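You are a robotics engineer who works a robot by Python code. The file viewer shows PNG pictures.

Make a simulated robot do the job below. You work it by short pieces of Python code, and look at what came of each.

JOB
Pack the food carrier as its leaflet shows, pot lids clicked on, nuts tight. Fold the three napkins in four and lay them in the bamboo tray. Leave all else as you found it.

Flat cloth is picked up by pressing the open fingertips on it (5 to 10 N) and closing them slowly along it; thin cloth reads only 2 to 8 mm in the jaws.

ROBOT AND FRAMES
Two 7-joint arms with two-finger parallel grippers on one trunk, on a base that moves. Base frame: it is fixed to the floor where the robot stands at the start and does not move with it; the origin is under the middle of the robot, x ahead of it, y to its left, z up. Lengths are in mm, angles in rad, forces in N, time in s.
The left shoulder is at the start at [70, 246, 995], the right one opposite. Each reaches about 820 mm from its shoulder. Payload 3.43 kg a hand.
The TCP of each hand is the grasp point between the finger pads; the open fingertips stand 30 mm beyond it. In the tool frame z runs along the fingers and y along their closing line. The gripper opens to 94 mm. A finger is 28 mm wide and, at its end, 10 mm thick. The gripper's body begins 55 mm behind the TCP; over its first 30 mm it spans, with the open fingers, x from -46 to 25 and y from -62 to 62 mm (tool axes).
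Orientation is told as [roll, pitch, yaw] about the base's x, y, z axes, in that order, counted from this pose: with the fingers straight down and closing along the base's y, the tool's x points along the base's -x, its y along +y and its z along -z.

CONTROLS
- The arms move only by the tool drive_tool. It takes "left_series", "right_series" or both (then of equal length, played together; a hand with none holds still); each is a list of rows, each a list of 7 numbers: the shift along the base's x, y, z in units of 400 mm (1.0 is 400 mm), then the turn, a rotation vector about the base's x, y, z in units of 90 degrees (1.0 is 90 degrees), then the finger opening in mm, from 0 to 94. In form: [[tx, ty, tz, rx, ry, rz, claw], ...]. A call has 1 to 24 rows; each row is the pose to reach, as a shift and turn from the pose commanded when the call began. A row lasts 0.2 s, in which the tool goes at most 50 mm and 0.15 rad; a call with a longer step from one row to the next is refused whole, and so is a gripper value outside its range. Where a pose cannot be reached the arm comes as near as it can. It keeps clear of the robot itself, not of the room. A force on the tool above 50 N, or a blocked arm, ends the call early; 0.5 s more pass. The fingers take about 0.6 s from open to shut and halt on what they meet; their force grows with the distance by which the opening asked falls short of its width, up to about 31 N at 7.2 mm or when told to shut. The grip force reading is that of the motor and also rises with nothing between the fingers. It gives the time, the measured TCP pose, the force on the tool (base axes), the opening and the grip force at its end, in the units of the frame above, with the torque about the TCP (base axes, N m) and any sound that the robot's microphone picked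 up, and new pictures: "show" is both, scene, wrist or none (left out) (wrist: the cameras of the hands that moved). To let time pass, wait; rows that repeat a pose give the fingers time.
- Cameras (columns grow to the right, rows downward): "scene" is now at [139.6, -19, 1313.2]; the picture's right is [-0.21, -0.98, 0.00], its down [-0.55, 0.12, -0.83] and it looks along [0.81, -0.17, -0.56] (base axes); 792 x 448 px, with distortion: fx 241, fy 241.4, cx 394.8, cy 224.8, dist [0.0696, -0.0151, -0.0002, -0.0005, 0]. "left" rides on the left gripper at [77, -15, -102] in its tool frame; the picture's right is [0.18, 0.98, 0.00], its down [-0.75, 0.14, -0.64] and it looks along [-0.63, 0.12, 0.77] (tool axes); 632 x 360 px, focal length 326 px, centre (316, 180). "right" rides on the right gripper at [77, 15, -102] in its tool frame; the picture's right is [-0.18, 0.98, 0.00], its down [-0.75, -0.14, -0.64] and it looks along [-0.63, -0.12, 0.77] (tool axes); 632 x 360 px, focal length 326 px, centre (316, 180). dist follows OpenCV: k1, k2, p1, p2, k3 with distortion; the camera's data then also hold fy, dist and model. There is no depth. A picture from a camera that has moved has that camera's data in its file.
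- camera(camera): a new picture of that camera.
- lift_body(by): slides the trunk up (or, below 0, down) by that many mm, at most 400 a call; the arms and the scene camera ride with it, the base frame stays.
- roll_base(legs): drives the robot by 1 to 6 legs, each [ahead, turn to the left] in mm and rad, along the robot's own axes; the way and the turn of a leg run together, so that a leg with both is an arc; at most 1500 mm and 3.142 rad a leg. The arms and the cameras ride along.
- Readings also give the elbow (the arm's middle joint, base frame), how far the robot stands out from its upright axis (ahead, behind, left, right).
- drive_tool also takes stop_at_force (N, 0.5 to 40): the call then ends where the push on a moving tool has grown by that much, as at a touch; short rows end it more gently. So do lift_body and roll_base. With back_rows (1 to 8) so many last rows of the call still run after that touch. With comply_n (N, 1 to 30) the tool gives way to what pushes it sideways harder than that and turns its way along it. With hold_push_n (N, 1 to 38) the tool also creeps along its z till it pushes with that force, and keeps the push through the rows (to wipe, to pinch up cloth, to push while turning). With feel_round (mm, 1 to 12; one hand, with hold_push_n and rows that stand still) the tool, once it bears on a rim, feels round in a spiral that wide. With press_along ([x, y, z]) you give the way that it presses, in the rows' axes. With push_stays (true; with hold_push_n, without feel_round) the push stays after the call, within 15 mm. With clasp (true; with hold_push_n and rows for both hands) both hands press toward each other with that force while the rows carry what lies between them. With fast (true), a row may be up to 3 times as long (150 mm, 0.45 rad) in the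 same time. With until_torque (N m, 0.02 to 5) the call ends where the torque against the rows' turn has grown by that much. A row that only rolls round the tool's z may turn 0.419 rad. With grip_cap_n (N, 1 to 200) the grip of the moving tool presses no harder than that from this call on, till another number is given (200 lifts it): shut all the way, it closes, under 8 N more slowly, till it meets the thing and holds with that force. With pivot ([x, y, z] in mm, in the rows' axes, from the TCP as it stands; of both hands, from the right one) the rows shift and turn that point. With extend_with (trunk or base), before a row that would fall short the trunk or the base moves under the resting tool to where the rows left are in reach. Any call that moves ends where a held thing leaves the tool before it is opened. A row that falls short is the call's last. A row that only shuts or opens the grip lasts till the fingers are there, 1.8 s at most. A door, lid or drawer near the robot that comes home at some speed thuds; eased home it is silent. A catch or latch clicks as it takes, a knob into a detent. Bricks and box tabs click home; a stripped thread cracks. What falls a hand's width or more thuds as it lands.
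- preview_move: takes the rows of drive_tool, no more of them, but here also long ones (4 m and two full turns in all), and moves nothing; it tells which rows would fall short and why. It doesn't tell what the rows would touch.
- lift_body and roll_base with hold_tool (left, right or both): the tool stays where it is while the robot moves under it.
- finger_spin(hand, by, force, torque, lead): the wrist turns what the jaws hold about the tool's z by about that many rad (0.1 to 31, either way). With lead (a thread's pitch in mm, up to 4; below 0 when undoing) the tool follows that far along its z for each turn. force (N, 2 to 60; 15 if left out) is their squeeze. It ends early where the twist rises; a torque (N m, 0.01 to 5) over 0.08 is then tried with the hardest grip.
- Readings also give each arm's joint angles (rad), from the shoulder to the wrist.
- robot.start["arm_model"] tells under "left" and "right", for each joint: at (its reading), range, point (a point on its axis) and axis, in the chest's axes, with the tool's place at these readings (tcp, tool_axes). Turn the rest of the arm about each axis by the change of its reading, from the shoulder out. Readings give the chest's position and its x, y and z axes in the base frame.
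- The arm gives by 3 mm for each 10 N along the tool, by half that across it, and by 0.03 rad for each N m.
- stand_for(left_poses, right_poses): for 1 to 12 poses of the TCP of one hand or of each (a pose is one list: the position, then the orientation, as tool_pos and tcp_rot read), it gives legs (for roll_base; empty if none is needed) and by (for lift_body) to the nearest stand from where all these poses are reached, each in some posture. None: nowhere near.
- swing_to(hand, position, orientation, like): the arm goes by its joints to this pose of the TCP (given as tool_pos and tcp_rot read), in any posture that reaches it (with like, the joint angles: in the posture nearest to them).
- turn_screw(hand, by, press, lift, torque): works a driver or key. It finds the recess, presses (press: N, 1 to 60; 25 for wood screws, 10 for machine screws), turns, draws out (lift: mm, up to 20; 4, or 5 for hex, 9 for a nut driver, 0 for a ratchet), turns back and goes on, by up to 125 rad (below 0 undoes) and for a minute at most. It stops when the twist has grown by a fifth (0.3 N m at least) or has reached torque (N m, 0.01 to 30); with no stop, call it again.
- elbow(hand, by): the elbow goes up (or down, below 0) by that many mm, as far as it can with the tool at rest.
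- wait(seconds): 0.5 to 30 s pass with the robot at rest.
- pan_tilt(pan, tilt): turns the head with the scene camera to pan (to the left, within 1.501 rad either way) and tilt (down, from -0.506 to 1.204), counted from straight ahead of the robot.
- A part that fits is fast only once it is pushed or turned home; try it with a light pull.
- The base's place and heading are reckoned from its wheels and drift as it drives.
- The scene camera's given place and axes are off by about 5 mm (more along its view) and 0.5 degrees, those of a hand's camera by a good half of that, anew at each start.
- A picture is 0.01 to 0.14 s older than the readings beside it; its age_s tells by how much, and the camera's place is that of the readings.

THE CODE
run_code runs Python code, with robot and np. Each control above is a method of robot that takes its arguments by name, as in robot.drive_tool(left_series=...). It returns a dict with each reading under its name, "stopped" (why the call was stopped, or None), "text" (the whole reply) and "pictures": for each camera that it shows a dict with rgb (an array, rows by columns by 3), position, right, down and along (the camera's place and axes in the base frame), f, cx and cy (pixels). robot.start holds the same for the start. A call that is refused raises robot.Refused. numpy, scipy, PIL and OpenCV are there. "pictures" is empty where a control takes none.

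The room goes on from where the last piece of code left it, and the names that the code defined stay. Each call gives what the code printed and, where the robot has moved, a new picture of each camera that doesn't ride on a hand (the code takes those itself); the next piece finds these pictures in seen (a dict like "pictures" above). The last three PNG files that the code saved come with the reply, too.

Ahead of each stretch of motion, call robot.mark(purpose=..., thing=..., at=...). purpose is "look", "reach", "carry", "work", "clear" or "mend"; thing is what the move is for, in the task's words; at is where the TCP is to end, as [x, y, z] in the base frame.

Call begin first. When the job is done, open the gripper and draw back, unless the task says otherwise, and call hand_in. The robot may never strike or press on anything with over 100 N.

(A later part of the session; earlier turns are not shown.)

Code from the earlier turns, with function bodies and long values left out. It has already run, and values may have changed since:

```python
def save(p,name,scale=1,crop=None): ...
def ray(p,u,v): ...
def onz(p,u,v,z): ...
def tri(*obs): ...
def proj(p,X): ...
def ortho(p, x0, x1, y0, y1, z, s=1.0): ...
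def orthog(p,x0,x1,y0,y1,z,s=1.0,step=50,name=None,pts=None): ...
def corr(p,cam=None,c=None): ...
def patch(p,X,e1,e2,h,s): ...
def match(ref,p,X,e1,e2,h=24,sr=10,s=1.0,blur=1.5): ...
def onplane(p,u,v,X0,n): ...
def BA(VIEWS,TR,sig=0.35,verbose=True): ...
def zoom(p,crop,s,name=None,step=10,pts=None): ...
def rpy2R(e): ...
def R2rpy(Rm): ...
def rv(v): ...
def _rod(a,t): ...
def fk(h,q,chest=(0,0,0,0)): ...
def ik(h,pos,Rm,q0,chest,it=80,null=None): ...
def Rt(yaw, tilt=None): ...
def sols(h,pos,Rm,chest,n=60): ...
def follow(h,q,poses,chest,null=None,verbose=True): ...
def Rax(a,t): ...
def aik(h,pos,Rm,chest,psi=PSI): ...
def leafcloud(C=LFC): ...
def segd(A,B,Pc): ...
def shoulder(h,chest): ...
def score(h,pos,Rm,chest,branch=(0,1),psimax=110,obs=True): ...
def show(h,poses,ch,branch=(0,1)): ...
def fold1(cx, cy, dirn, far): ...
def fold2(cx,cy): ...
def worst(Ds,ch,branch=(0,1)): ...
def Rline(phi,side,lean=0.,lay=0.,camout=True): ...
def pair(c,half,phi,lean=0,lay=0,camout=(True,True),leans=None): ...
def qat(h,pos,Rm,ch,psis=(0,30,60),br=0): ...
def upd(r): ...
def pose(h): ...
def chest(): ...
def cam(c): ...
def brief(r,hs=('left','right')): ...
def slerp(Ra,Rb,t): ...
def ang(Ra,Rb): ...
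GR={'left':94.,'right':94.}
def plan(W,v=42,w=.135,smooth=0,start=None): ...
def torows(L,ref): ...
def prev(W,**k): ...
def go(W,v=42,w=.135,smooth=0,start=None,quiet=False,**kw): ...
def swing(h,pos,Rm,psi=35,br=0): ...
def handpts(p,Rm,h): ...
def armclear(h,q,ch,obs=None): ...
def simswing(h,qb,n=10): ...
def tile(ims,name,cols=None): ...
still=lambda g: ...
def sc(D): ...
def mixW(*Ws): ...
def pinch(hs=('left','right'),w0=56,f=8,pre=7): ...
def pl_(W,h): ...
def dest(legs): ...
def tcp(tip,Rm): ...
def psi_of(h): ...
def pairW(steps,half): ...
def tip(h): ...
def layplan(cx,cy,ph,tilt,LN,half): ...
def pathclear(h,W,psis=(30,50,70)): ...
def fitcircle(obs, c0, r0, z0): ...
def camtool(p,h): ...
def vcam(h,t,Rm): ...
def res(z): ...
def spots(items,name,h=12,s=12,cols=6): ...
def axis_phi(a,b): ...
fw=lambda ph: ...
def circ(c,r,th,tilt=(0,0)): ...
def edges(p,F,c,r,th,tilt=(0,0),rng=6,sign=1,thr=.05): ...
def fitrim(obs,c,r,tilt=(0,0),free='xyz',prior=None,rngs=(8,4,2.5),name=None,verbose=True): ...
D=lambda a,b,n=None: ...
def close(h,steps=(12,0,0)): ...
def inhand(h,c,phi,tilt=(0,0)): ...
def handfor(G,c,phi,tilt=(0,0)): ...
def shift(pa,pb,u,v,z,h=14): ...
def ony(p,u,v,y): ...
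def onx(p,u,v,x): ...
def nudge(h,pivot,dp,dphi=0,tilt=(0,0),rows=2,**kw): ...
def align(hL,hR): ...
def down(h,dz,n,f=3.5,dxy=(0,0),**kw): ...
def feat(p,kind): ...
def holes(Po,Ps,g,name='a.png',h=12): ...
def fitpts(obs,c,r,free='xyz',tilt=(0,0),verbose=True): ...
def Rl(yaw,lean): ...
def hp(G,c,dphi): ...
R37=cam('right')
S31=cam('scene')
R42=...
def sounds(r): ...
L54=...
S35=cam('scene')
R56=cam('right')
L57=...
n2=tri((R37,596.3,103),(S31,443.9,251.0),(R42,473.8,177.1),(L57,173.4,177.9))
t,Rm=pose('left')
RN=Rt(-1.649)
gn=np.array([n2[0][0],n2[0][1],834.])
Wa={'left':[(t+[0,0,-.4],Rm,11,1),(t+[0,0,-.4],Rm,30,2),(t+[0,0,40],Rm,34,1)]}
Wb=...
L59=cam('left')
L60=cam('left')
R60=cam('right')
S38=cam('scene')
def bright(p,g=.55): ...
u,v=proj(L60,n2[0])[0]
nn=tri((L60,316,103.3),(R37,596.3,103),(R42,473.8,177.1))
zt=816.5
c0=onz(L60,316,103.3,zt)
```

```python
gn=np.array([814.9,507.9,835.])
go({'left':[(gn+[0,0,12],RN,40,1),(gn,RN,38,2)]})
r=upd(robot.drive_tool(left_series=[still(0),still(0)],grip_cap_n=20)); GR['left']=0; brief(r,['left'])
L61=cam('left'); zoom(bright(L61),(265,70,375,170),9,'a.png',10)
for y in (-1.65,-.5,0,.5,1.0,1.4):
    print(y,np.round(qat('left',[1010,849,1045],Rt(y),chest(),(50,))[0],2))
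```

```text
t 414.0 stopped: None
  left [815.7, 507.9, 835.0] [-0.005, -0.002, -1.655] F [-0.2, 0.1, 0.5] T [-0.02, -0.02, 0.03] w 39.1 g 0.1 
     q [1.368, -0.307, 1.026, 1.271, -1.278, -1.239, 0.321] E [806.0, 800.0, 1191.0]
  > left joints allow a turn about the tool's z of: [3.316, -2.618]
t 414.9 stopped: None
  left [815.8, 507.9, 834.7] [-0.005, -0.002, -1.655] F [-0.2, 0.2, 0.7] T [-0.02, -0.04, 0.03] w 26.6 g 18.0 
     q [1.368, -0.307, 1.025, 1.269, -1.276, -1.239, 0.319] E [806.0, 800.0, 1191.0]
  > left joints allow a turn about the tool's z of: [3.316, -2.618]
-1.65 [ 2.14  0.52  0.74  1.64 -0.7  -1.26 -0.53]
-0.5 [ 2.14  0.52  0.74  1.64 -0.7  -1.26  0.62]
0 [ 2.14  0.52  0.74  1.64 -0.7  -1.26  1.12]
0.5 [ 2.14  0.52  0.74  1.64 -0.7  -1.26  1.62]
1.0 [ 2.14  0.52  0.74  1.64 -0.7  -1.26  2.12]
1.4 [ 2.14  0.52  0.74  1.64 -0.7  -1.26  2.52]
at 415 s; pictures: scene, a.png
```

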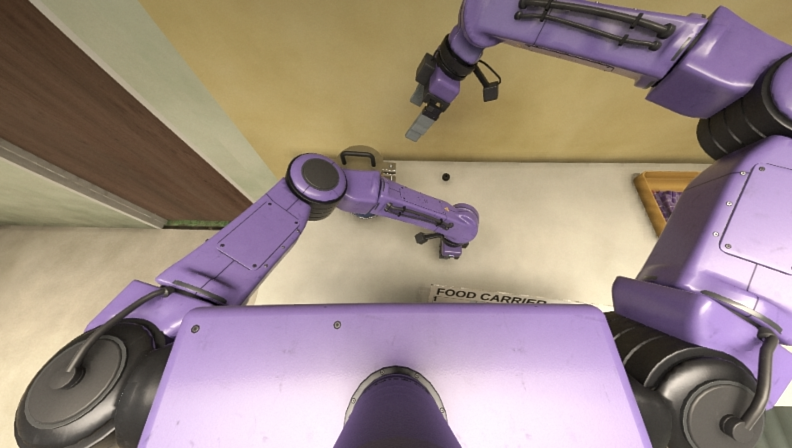

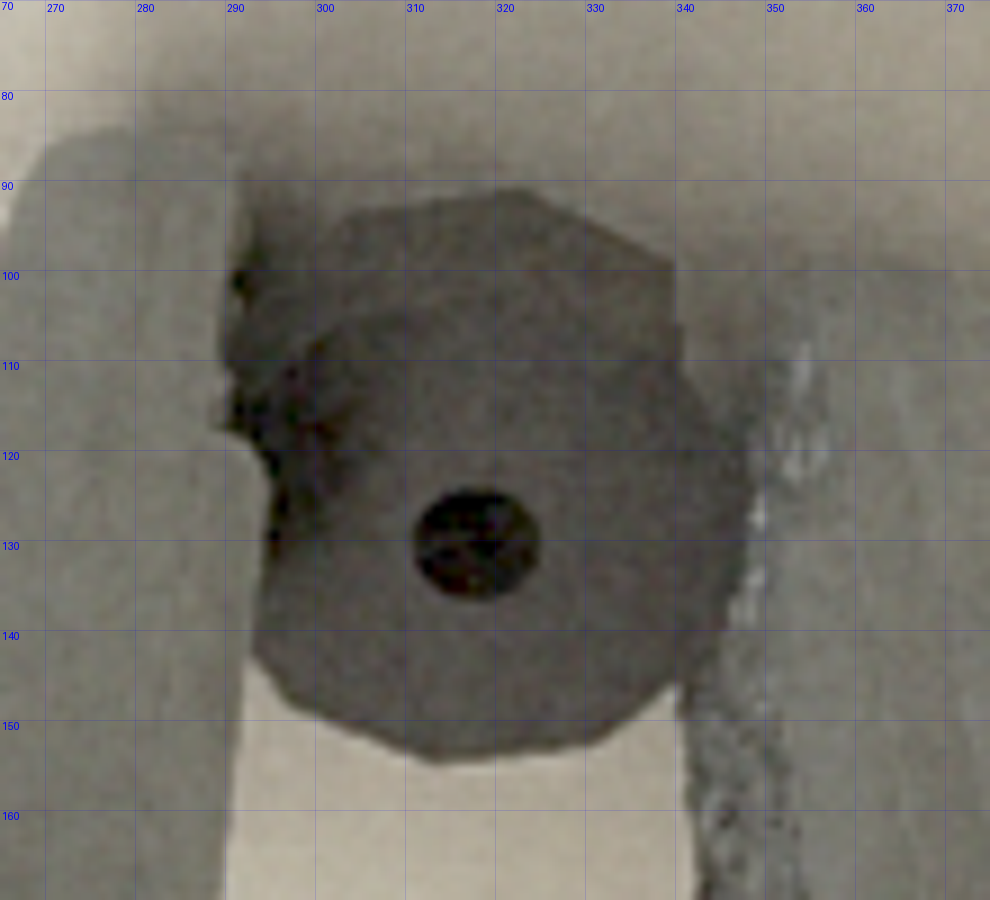

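```python
print(tri((L60,316,103.3),(L61,318,130.3)))
cN=onz(L61,318,130.3,816.5); G6=inhand('left',cN,0.); print(G6[0])
dY=0.9+1.655
rodL=np.array([1010.2,848.4,1014.2])
pts=[(cN+[0,3,25],0.05,2),(np.array([835,570,935.]),.6,1),(np.array([880,700,1050.]),1.45,1),(np.array([950,820,1085.]),2.2,1),(rodL+[-5,-2,58],dY-.03,1),(rodL+[0,0,16.5+27],dY,1)]
W={'left':[handfor(G6,c,d)+(0,n) for c,d,n in pts]}
print(pathclear('left',W,(40,60,80)))
if prev(W,v=40,w=.14):
    robot.mark(purpose='carry',thing='first nut onto the left rod',at=handfor(G6,rodL+[0,0,12],dY)[0].tolist())
    go(W,v=40,w=.14)
    L62=cam('left'); S39=cam('scene'); R62=cam('right'); print(proj(L62,rodL))
    zoom(bright(L62,.7),(265,40,375,170),8,'a.png',10,pts=proj(L62,rodL)); zoom(S39,(300,120,360,185),14,'b.png',5); zoom(bright(R62,.7),(335,120,415,200),11,'c.png',10)
```

```text
(array([814.74, 508.71, 819.1 ]), [0.2, 0.2])
[-0.81 -0.5  18.2 ]
[[105, 107, 105], [102, 102, 102], [185, 185, 185], [294, 294, 294], [326, 326, 326], [326, 326, 326]]
preview 23 rows: every row is in reach
t 420.1 stopped: None
  left [1009.2, 847.8, 1076.1] [-0.005, 0.0, 0.901] F [-0.6, 0.0, 0.5] T [0.0, -0.09, 0.02] w 26.6 g 18.0 
     q [2.218, 0.52, 0.721, 1.655, -0.632, -1.302, 2.011] E [765.0, 1038.0, 1400.0]
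  > left joints allow a turn about the tool's z of: [5.934, -1.92]
[[317.61  88.93]]
at 420 s; pictures: scene, a.png, b.png, c.png
```

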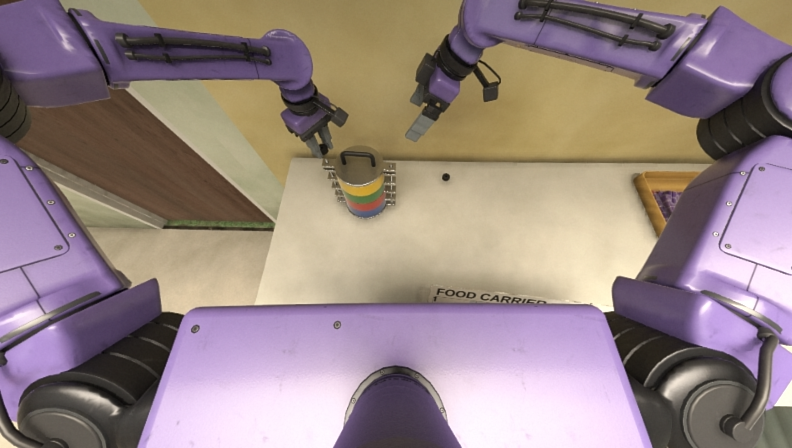

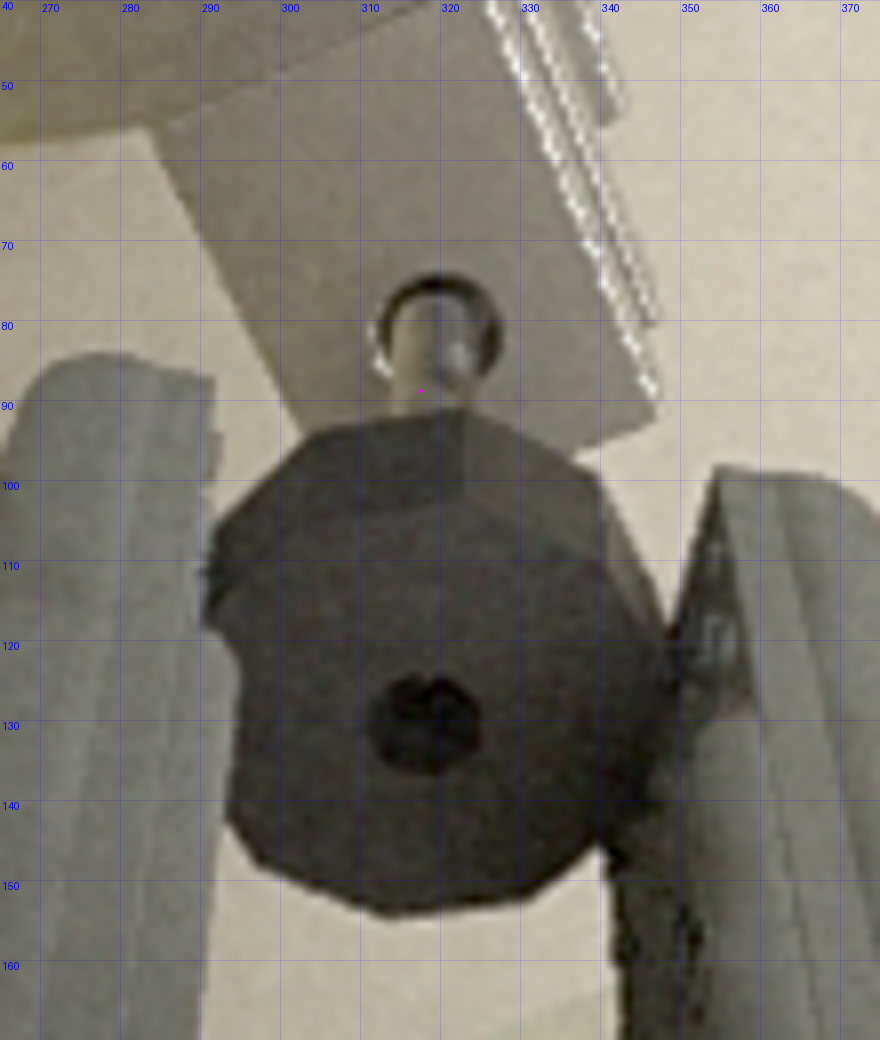

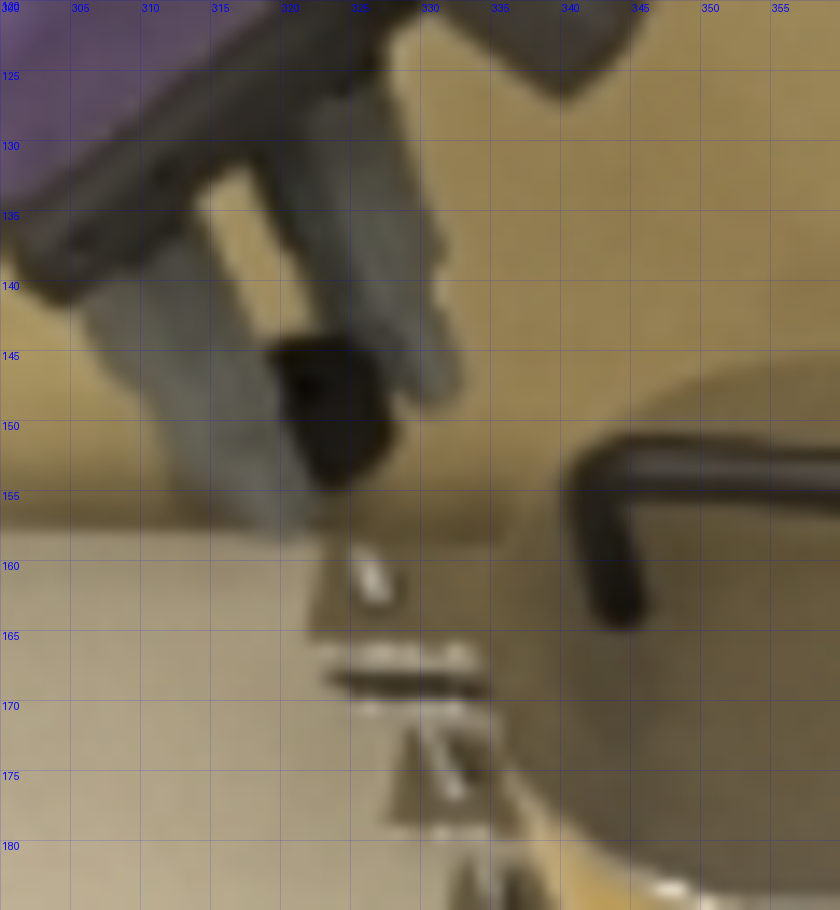

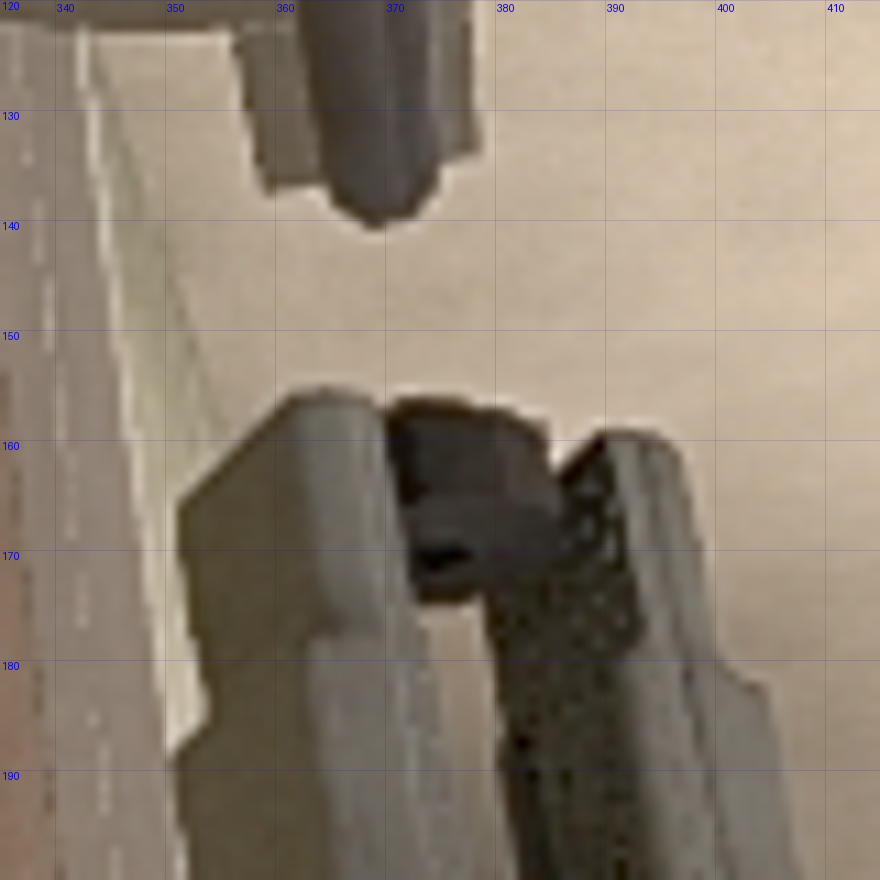

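```python
nh=tri((L62,318,130.5),(R62,374.8,170.8)); rt=tri((L62,319.0,92.0),(R56,368.6,139.0)); print(nh,rt,rt[0]-nh[0])
t,Rm=pose('left'); print('model',t+Rm@G6[0]); 
for z in (1013,1014,1015): print(z,onz(L62,319.0,92.0,z))
print('base',onz(L62,319.2,80.8,1000))
print(tri((L62,319.0,92.0),(L54,442.7,168.6)))
print('scene',tri((L62,319.0,92.0),(S35,326.2,159.2)),tri((L62,318,130.5),(S39,322.0,147.6)))
```

```text
(array([1010.12,  847.77, 1058.68]), [0.6, 0.6]) (array([1011.15,  850.88, 1013.21]), [0.6, 0.6]) [  1.03   3.11 -45.46]
model [1010.16  848.07 1057.9 ]
1013 [1010.62  850.86 1013.  ]
1014 [1010.4   850.44 1014.  ]
1015 [1010.18  850.02 1015.  ]
base [1010.1   850.17 1000.  ]
(array([1010.74,  849.77, 1013.36]), [0.9, 0.9])
scene (array([1010.52,  850.43, 1013.12]), [0.3, 0.3]) (array([1009.68,  848.09, 1058.73]), [0.5, 0.5])
at 420 s; pictures: none, as the robot has not moved
```

```python
nudge('left',t,[0.6,2.5,-20],0)
L63=cam('left'); R63=cam('right')
r=down('left',20,10,f=3.5); sounds(r)
t,Rm=pose('left'); print('nut top',t+Rm@G6[0])
L64=cam('left'); R64=cam('right'); S40=cam('scene')
tile([zoom(bright(L63,.7),(265,40,375,170),6,None,10),zoom(bright(L64,.7),(265,40,375,170),6,None,10)],'a.png'); zoom(S40,(300,120,360,185),12,'b.png',5)
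```

```text
t 420.9 stopped: None
  left [1009.4, 851.2, 1055.9] [-0.007, -0.002, 0.901] F [-0.3, 0.2, -0.2] T [-0.04, -0.04, 0.05] w 26.6 g 17.5 
     q [2.176, 0.529, 0.723, 1.656, -0.682, -1.269, 2.009] E [770.0, 1040.0, 1389.0]
  > left joints allow a turn about the tool's z of: [5.411, -1.92]
t 423.6 stopped: stopped in row 10 (left hand): the force on the tool changed by as much as was asked; the commanded pose now lies on the row's line, as far along as the tool got
  left [1009.6, 850.1, 1038.2] [-0.005, -0.002, 0.901] F [0.6, -0.5, 0.8] T [-0.03, 0.08, 0.03] w 26.4 g 17.6 
     q [2.145, 0.513, 0.707, 1.649, -0.709, -1.223, 1.998] E [776.0, 1037.0, 1383.0]
  > left joints allow a turn about the tool's z of: [5.411, -1.92]
  > stopped in row 10 (left hand): the force on the tool changed by as much as was asked; the commanded pose now lies on the row's line, as far along as the tool got
[]
nut top [1010.59  850.4  1020.  ]
at 424 s; pictures: scene, a.png, b.png
```

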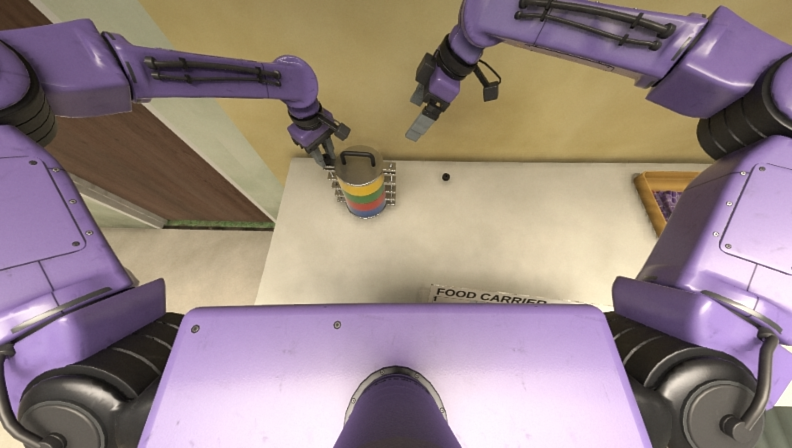

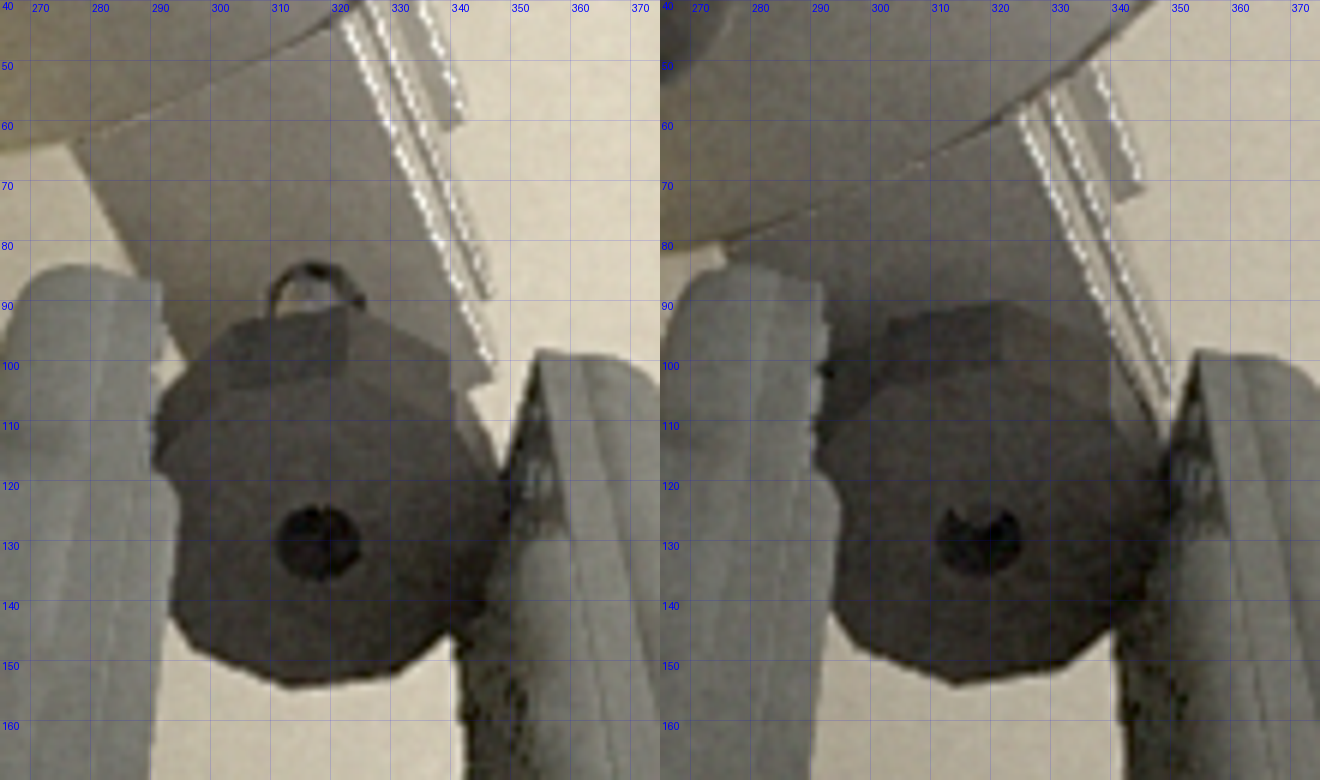

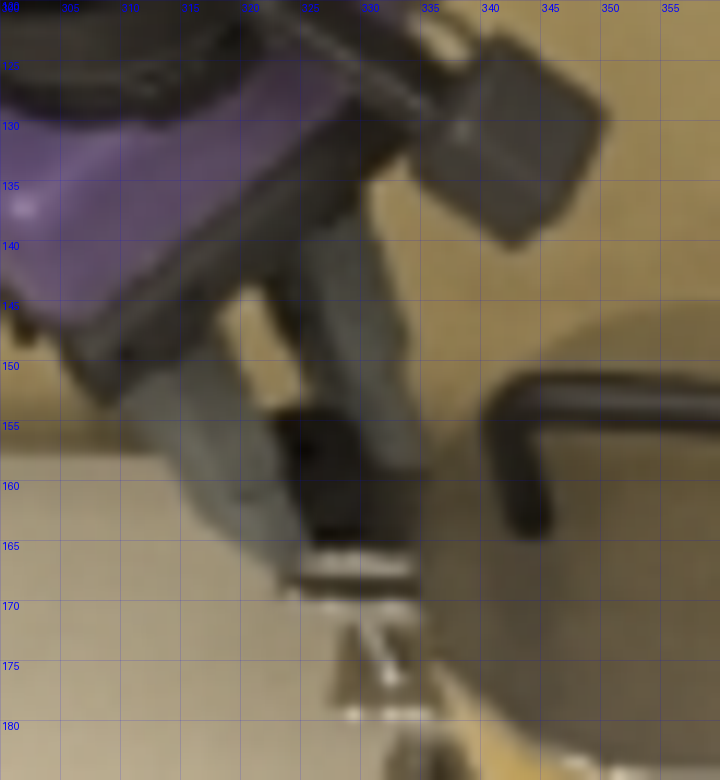

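```python
def twist(h,total,n,tq,piv,push=3,**kw):
    rows=[[0,0,0,0,0,-total*(i+1)/n/(np.pi/2),0.] for i in range(n)]
    r=upd(robot.drive_tool(**{h+'_series':rows},until_torque=tq,pivot=[float(x) for x in piv],**({'hold_push_n':push} if push else {}),**kw)); brief(r,[h]); sounds(r); return r
t,Rm=pose('left'); piv=Rm@G6[0]; print(piv)
rows=[[0,0,0,0,0,-5.0*(i+1)/16/(np.pi/2),0.] for i in range(16)]
print(robot.preview_move(left_series=rows)['text'])
robot.mark(purpose='work',thing='first nut, screw tight',at=[float(t[0]),float(t[1]),float(t[2]-3)])
r=twist('left',5.0,16,.25,piv,grip_cap_n=200)
t,Rm=pose('left'); print('nut top',t+Rm@G6[0])
L65=cam('left'); S41=cam('scene'); zoom(bright(L65,.7),(225,20,415,180),6,'a.png',10); zoom(S41,(290,110,410,230),8,'b.png',10)
```

```text
[  0.99   0.3  -18.2 ]
every row is in reach
t 427.4 stopped: None
  left [1010.2, 850.5, 1037.5] [0.0, 0.002, 2.187] F [-0.2, 0.3, 2.3] T [-0.06, 0.0, 0.07] w 26.0 g 29.9 
     q [1.719, 0.733, 1.292, 1.641, -0.972, -1.656, -2.726] E [776.0, 1084.0, 1286.0]
  > left joints allow a turn about the tool's z of: [0.349, -6.283]
[]
nut top [1010.16  851.42 1019.29]
at 427 s; pictures: scene, a.png, b.png
```

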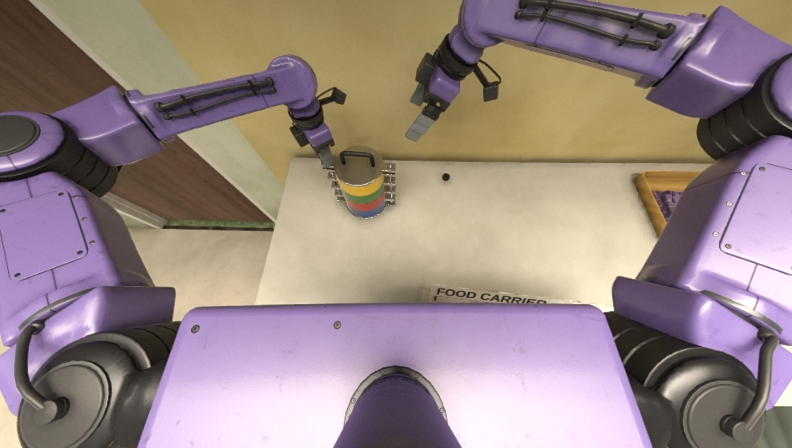

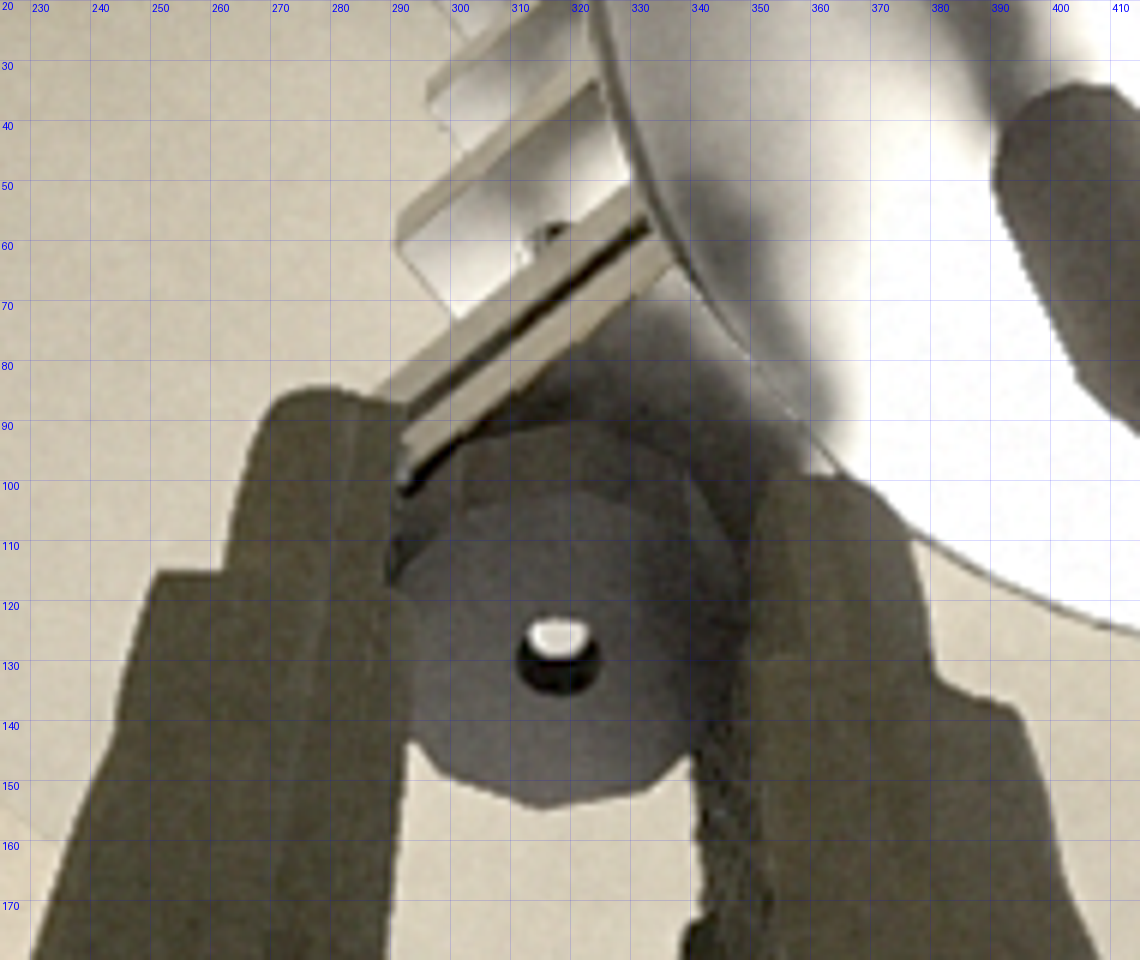

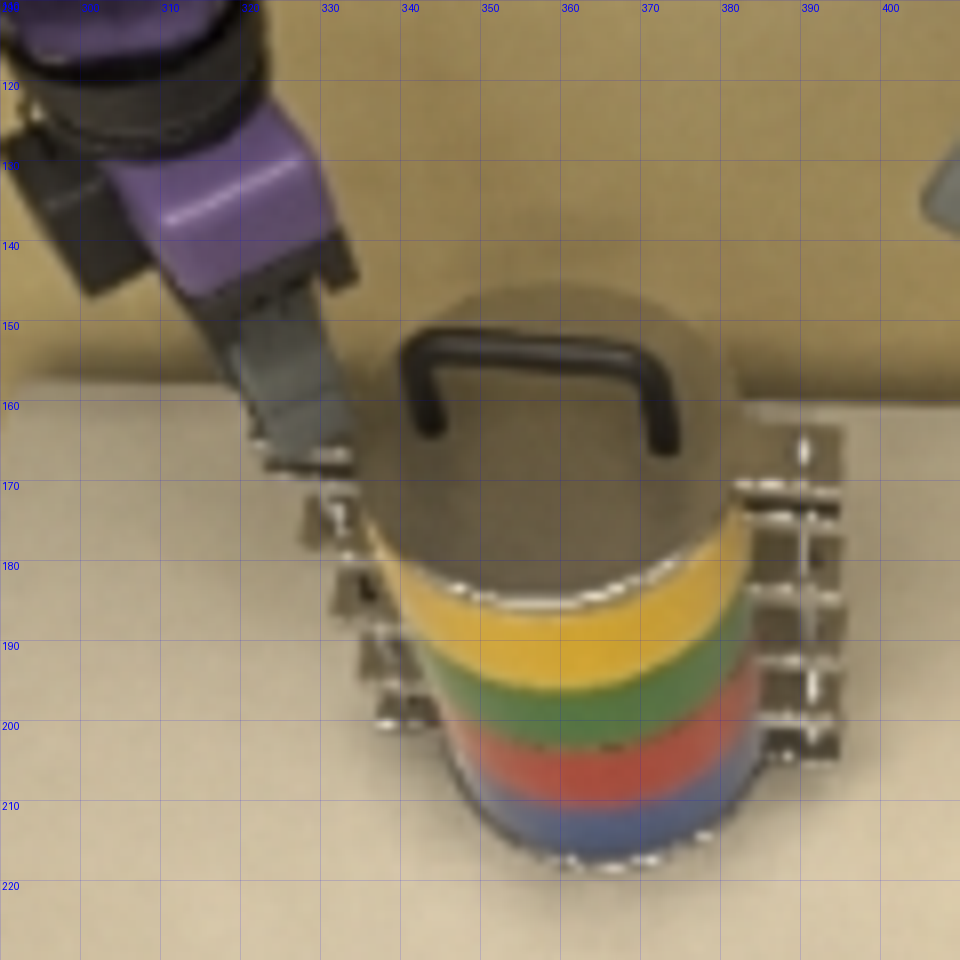

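```python
r=upd(robot.finger_spin(hand='left',by=22,force=15,torque=0.4,lead=1.1)); brief(r,['left']); print(r['text'][-700:])
GR['left']=float(r['left_gripper_width'])
L66=cam('left'); S42=cam('scene'); zoom(bright(L66,.7),(225,20,415,180),6,'a.png',10); zoom(S42,(290,110,410,230),8,'b.png',10)
```

```text
t 484.1 stopped: None
  left [1011.1, 850.7, 1034.6] [0.007, 0.017, -3.06] F [0.3, 0.2, -0.1] T [-0.05, 0.05, 0.03] w 41.6 g 0.1 
     q [2.26, 0.36, 0.501, 1.653, -0.532, -1.038, -2.136] E [774.0, 1000.0, 1415.0]
  > fingers rolled: 21.276
  > strokes: 9
6]
left_elbow: [774.0, 1000.0, 1415.0]
right_tool_pos: [1020.0, 609.6, 1164.5]
right_tcp_rot: [-0.005, -0.447, 1.449]
right_wrist_force: [-1.8, -0.5, 1.8]
right_mean force: [-1.68, -0.7, 2.03]
right_torque: [-0.05, -0.21, -0.1]
right_gripper_width: 93.9
right_finger_force: 0.1
right_joint angles: [1.997, 0.604, 1.234, 1.597, -0.625, -1.293, -0.225]
right_elbow: [786.0, 278.0, 1356.0]
trunk travel left (down, up): [-840.0, 0.0]
robot x, y, heading: [479.1, 660.0, 0.009]
stands out: [640.0, 270.0, 410.0, 460.0]
chest position: [477.4, 662.1, 1259.4]
chest axes: [[1.0, 0.0096, -0.0001], [-0.0096, 1.0, 0.0001], [0.0001, -0.0001, 1.0]]
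head pan, tilt: [0.0, 1.15]
fingers rolled: 21.276
strokes: 9
at 484 s; pictures: scene, a.png, b.png
```

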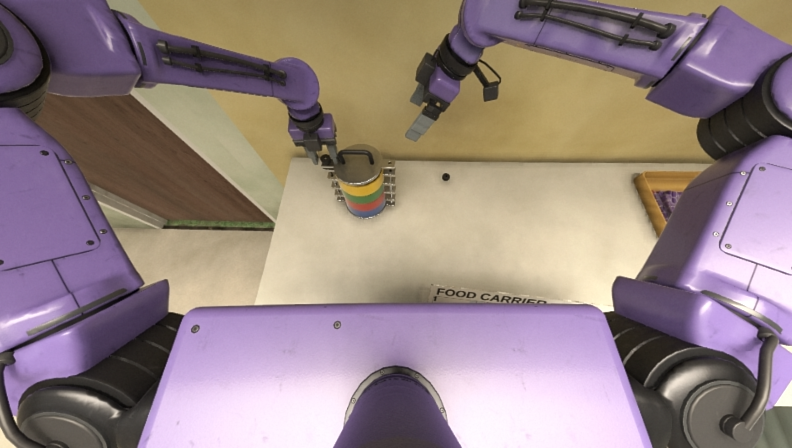

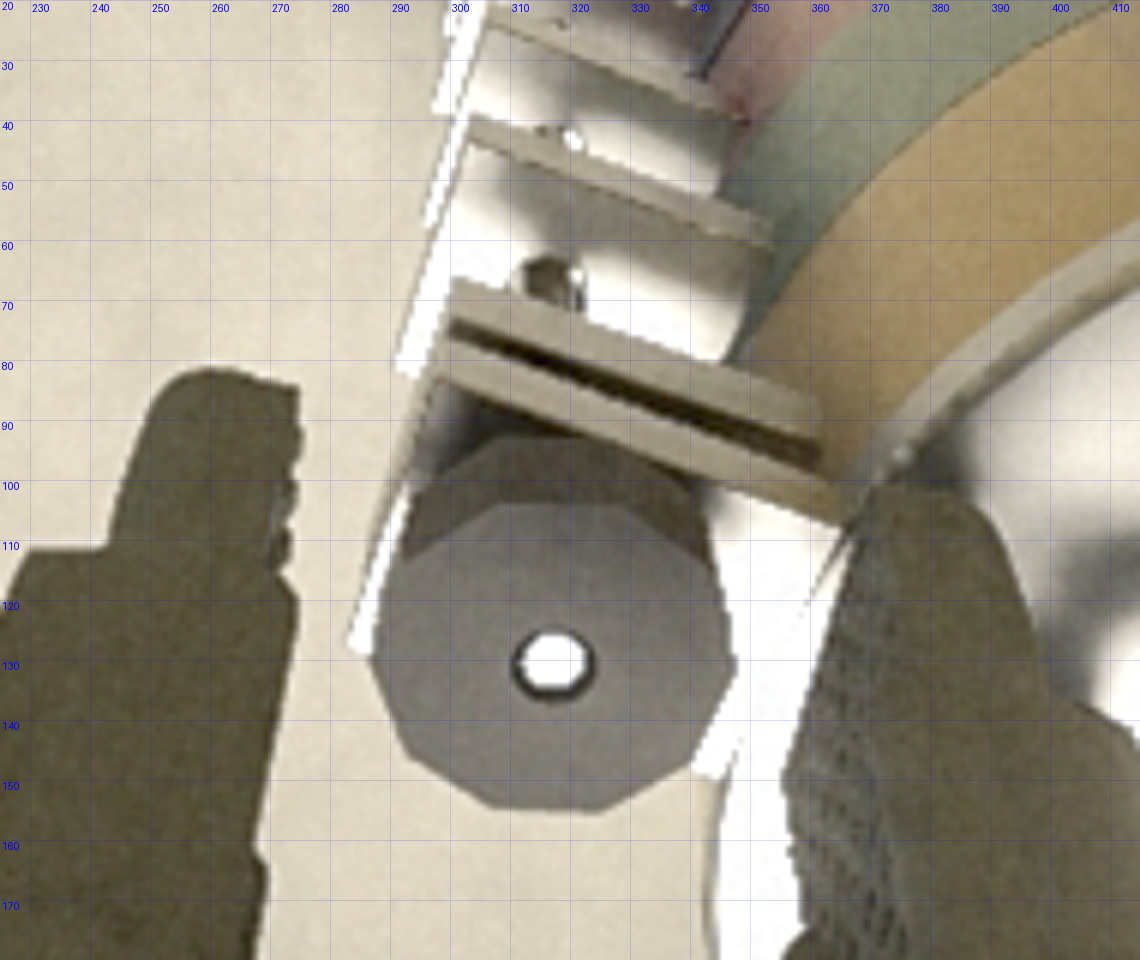

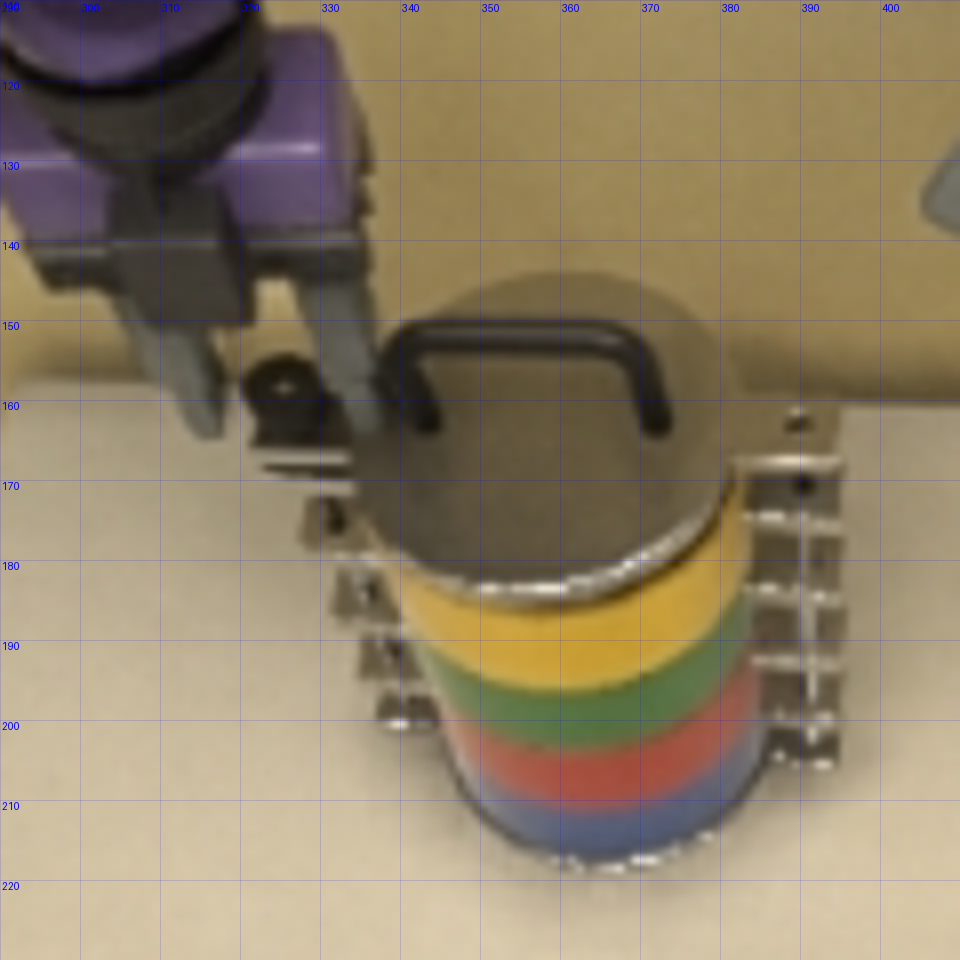

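```python
R66=cam('right'); zoom(bright(R66,.8),(280,0,440,190),6,'a.png',10); save(L66,'b.png')
tile([zoom(S41,(370,150,405,185),20,None,5),zoom(S42,(370,150,405,185),20,None,5)],'c.png')
```

```text
at 484 s; pictures: a.png, b.png, c.png
```

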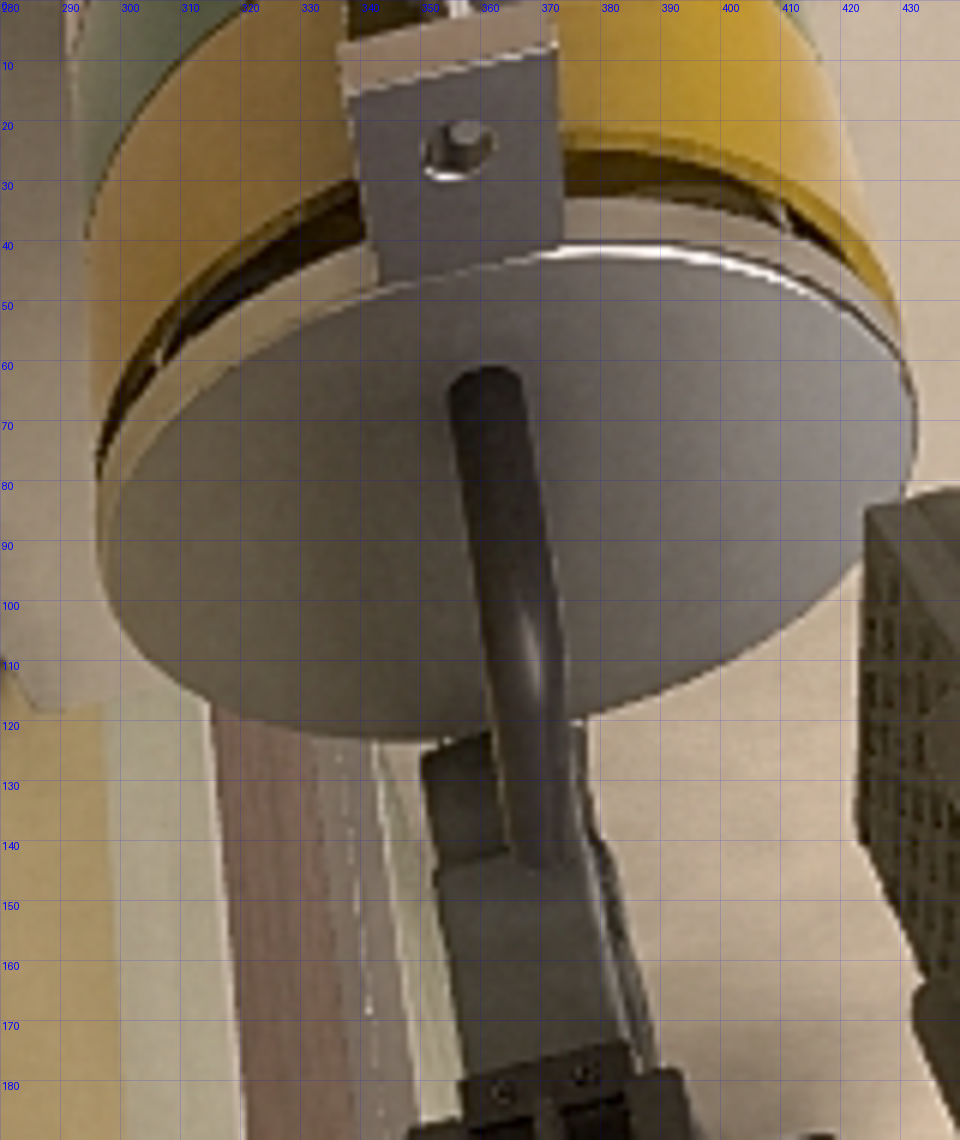

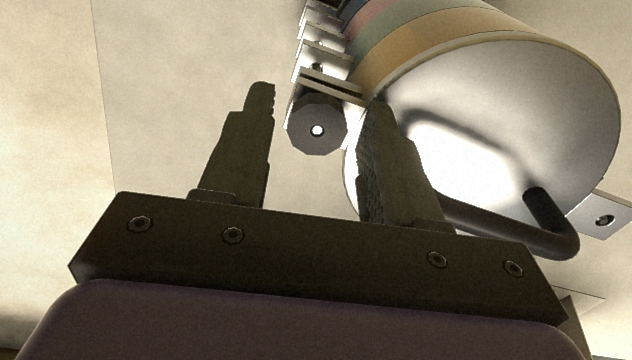

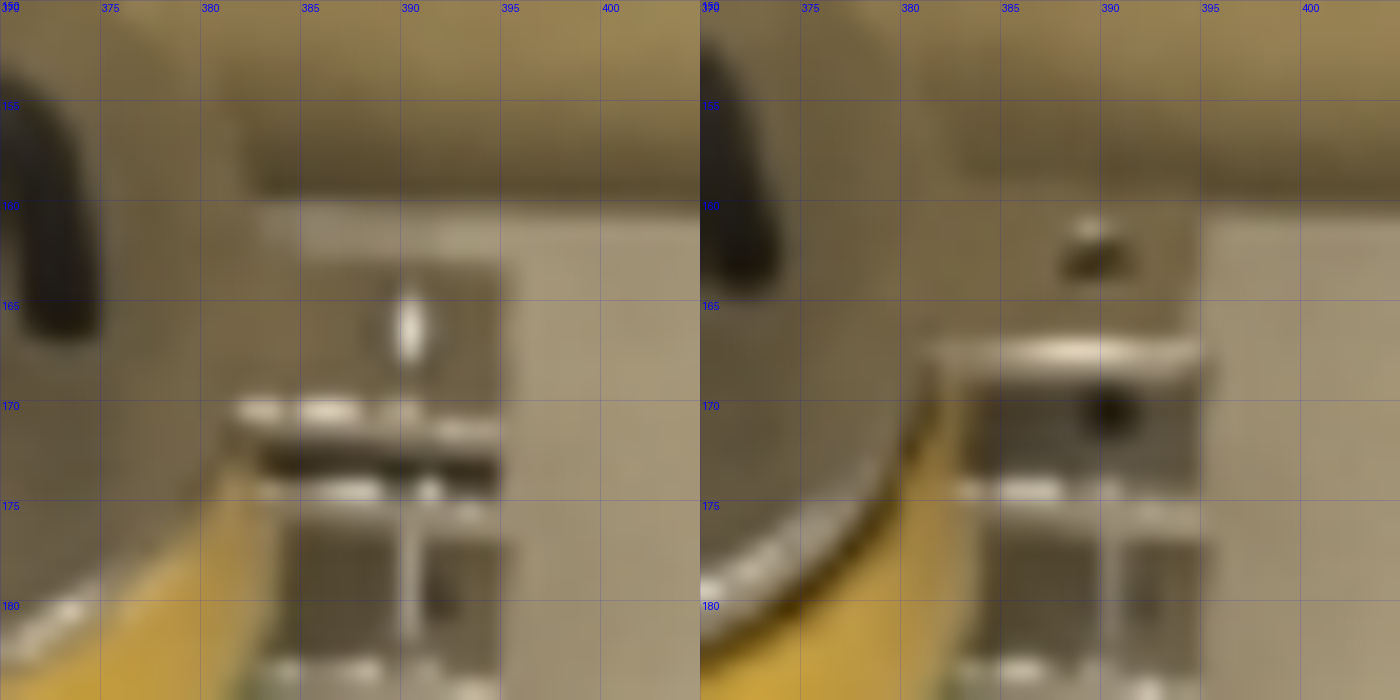

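```python
def earR(Rp,Sp,uv,us): return tri((Rp,*uv),(Sp,*us))
print('right hole',tri((R66,356.3,24.7),(S42,389.7,162.6)),'flat',tri((R60,351.0,9.5),(S38,390.8,166.6)))
c0=onz(L66,317.3,130.7,1016.5); print(c0)
angs=[]
for P in [(287,130),(293,146),(307,155),(325,155.5),(340,147.5),(348,131),(309,103.5),(327,104)]:
    X=onz(L66,*P,1016.5)-c0; angs.append(np.degrees(np.arctan2(X[1],X[0]))); print(np.round(np.linalg.norm(X),1),round(angs[-1]),end='; ')
va=np.degrees(np.angle(np.exp(10j*np.radians(angs)).mean()))/10; print('vertex',va)
def flatyaw(va,near):
    y=np.radians(va+18-90); k=np.round((near-y)/np.radians(36)); return y+k*np.radians(36)
y0=flatyaw(va,-3.06); print(y0)
t,Rm=pose('left'); pN_=np.array([1010.6,850.6,1034.8])
robot.mark(purpose='mend',thing='first nut, turn back till the cover lies flat',at=pN_.tolist())
go({'left':[(pN_,Rt(y0),36,2)]})
r=upd(robot.drive_tool(left_series=[still(0),still(0)],grip_cap_n=15)); GR['left']=0; brief(r,['left'])
def untwist(h,total,n,pitch=1.0):
    rows=[[0,0,total*(i+1)/n/(2*np.pi)*pitch/400,0,0,total*(i+1)/n/(np.pi/2),0.] for i in range(n)]
    r=upd(robot.drive_tool(**{h+'_series':rows},until_torque=.3)); brief(r,[h]); sounds(r); return r
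print(robot.preview_move(left_series=[[0,0,0,0,0,4.6*(i+1)/13/(np.pi/2),0.] for i in range(13)])['text'])
```

```text
right hole (array([ 997.64,  678.05, 1016.54]), [1.0, 1.0]) flat (array([998.75, 676.26, 999.68]), [0.3, 0.3])
[1010.28  850.96 1016.5 ]
13.5 103; 13.8 141; 14.1 175; 14.0 -150; 13.9 -115; 13.7 -76; 13.7 30; 13.6 -2; vertex -4.662238371746969
-3.222964063689597
t 485.0 stopped: None
  left [1010.2, 850.9, 1034.7] [0.002, 0.0, 3.065] F [0.3, 0.7, -0.3] T [-0.11, 0.05, 0.02] w 35.5 g 0.1 
     q [2.238, 0.382, 0.536, 1.641, -0.55, -1.087, -2.264] E [775.0, 1005.0, 1409.0]
  > left joints allow a turn about the tool's z of: [1.047, -3.665]
t 486.0 stopped: None
  left [1010.2, 850.7, 1034.6] [0.002, 0.0, 3.065] F [0.1, 0.3, -0.1] T [-0.05, 0.05, 0.01] w 25.8 g 14.0 
     q [2.236, 0.382, 0.536, 1.641, -0.548, -1.087, -2.265] E [775.0, 1005.0, 1409.0]
  > left joints allow a turn about the tool's z of: [1.047, -3.665]
every row is in reach
at 486 s; pictures: scene
```

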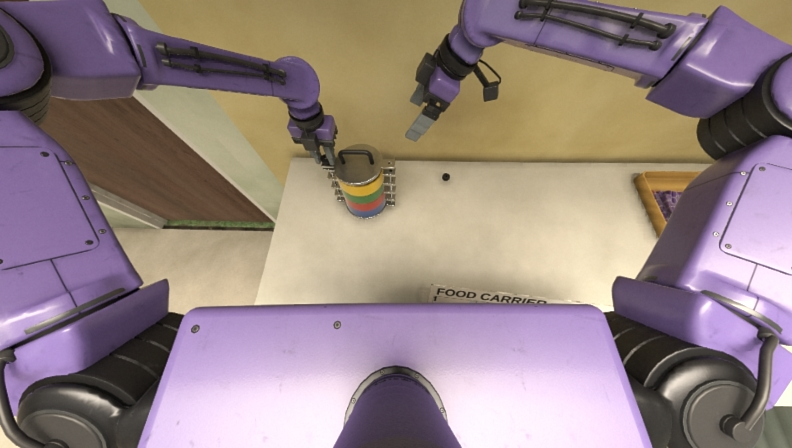

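```python
r=untwist('left',4.6,13)
R67=cam('right'); S43=cam('scene'); L67=cam('left')
tile([zoom(bright(R66,.8),(325,0,385,60),10,None,10),zoom(bright(R67,.8),(325,0,385,60),10,None,10)],'a.png'); zoom(bright(L67,.7),(225,20,415,180),5,'b.png',10)
```

```text
t 489.2 stopped: None
  left [1010.8, 851.3, 1035.4] [-0.002, -0.003, 1.382] F [2.2, 2.8, 0.7] T [-0.03, -0.02, 0.02] w 25.6 g 13.6 
     q [2.402, -0.218, -0.002, 1.641, 0.464, -0.885, 1.583] E [758.0, 848.0, 1448.0]
  > left joints allow a turn about the tool's z of: [5.76, -0.524]
[]
at 489 s; pictures: scene, a.png, b.png
```

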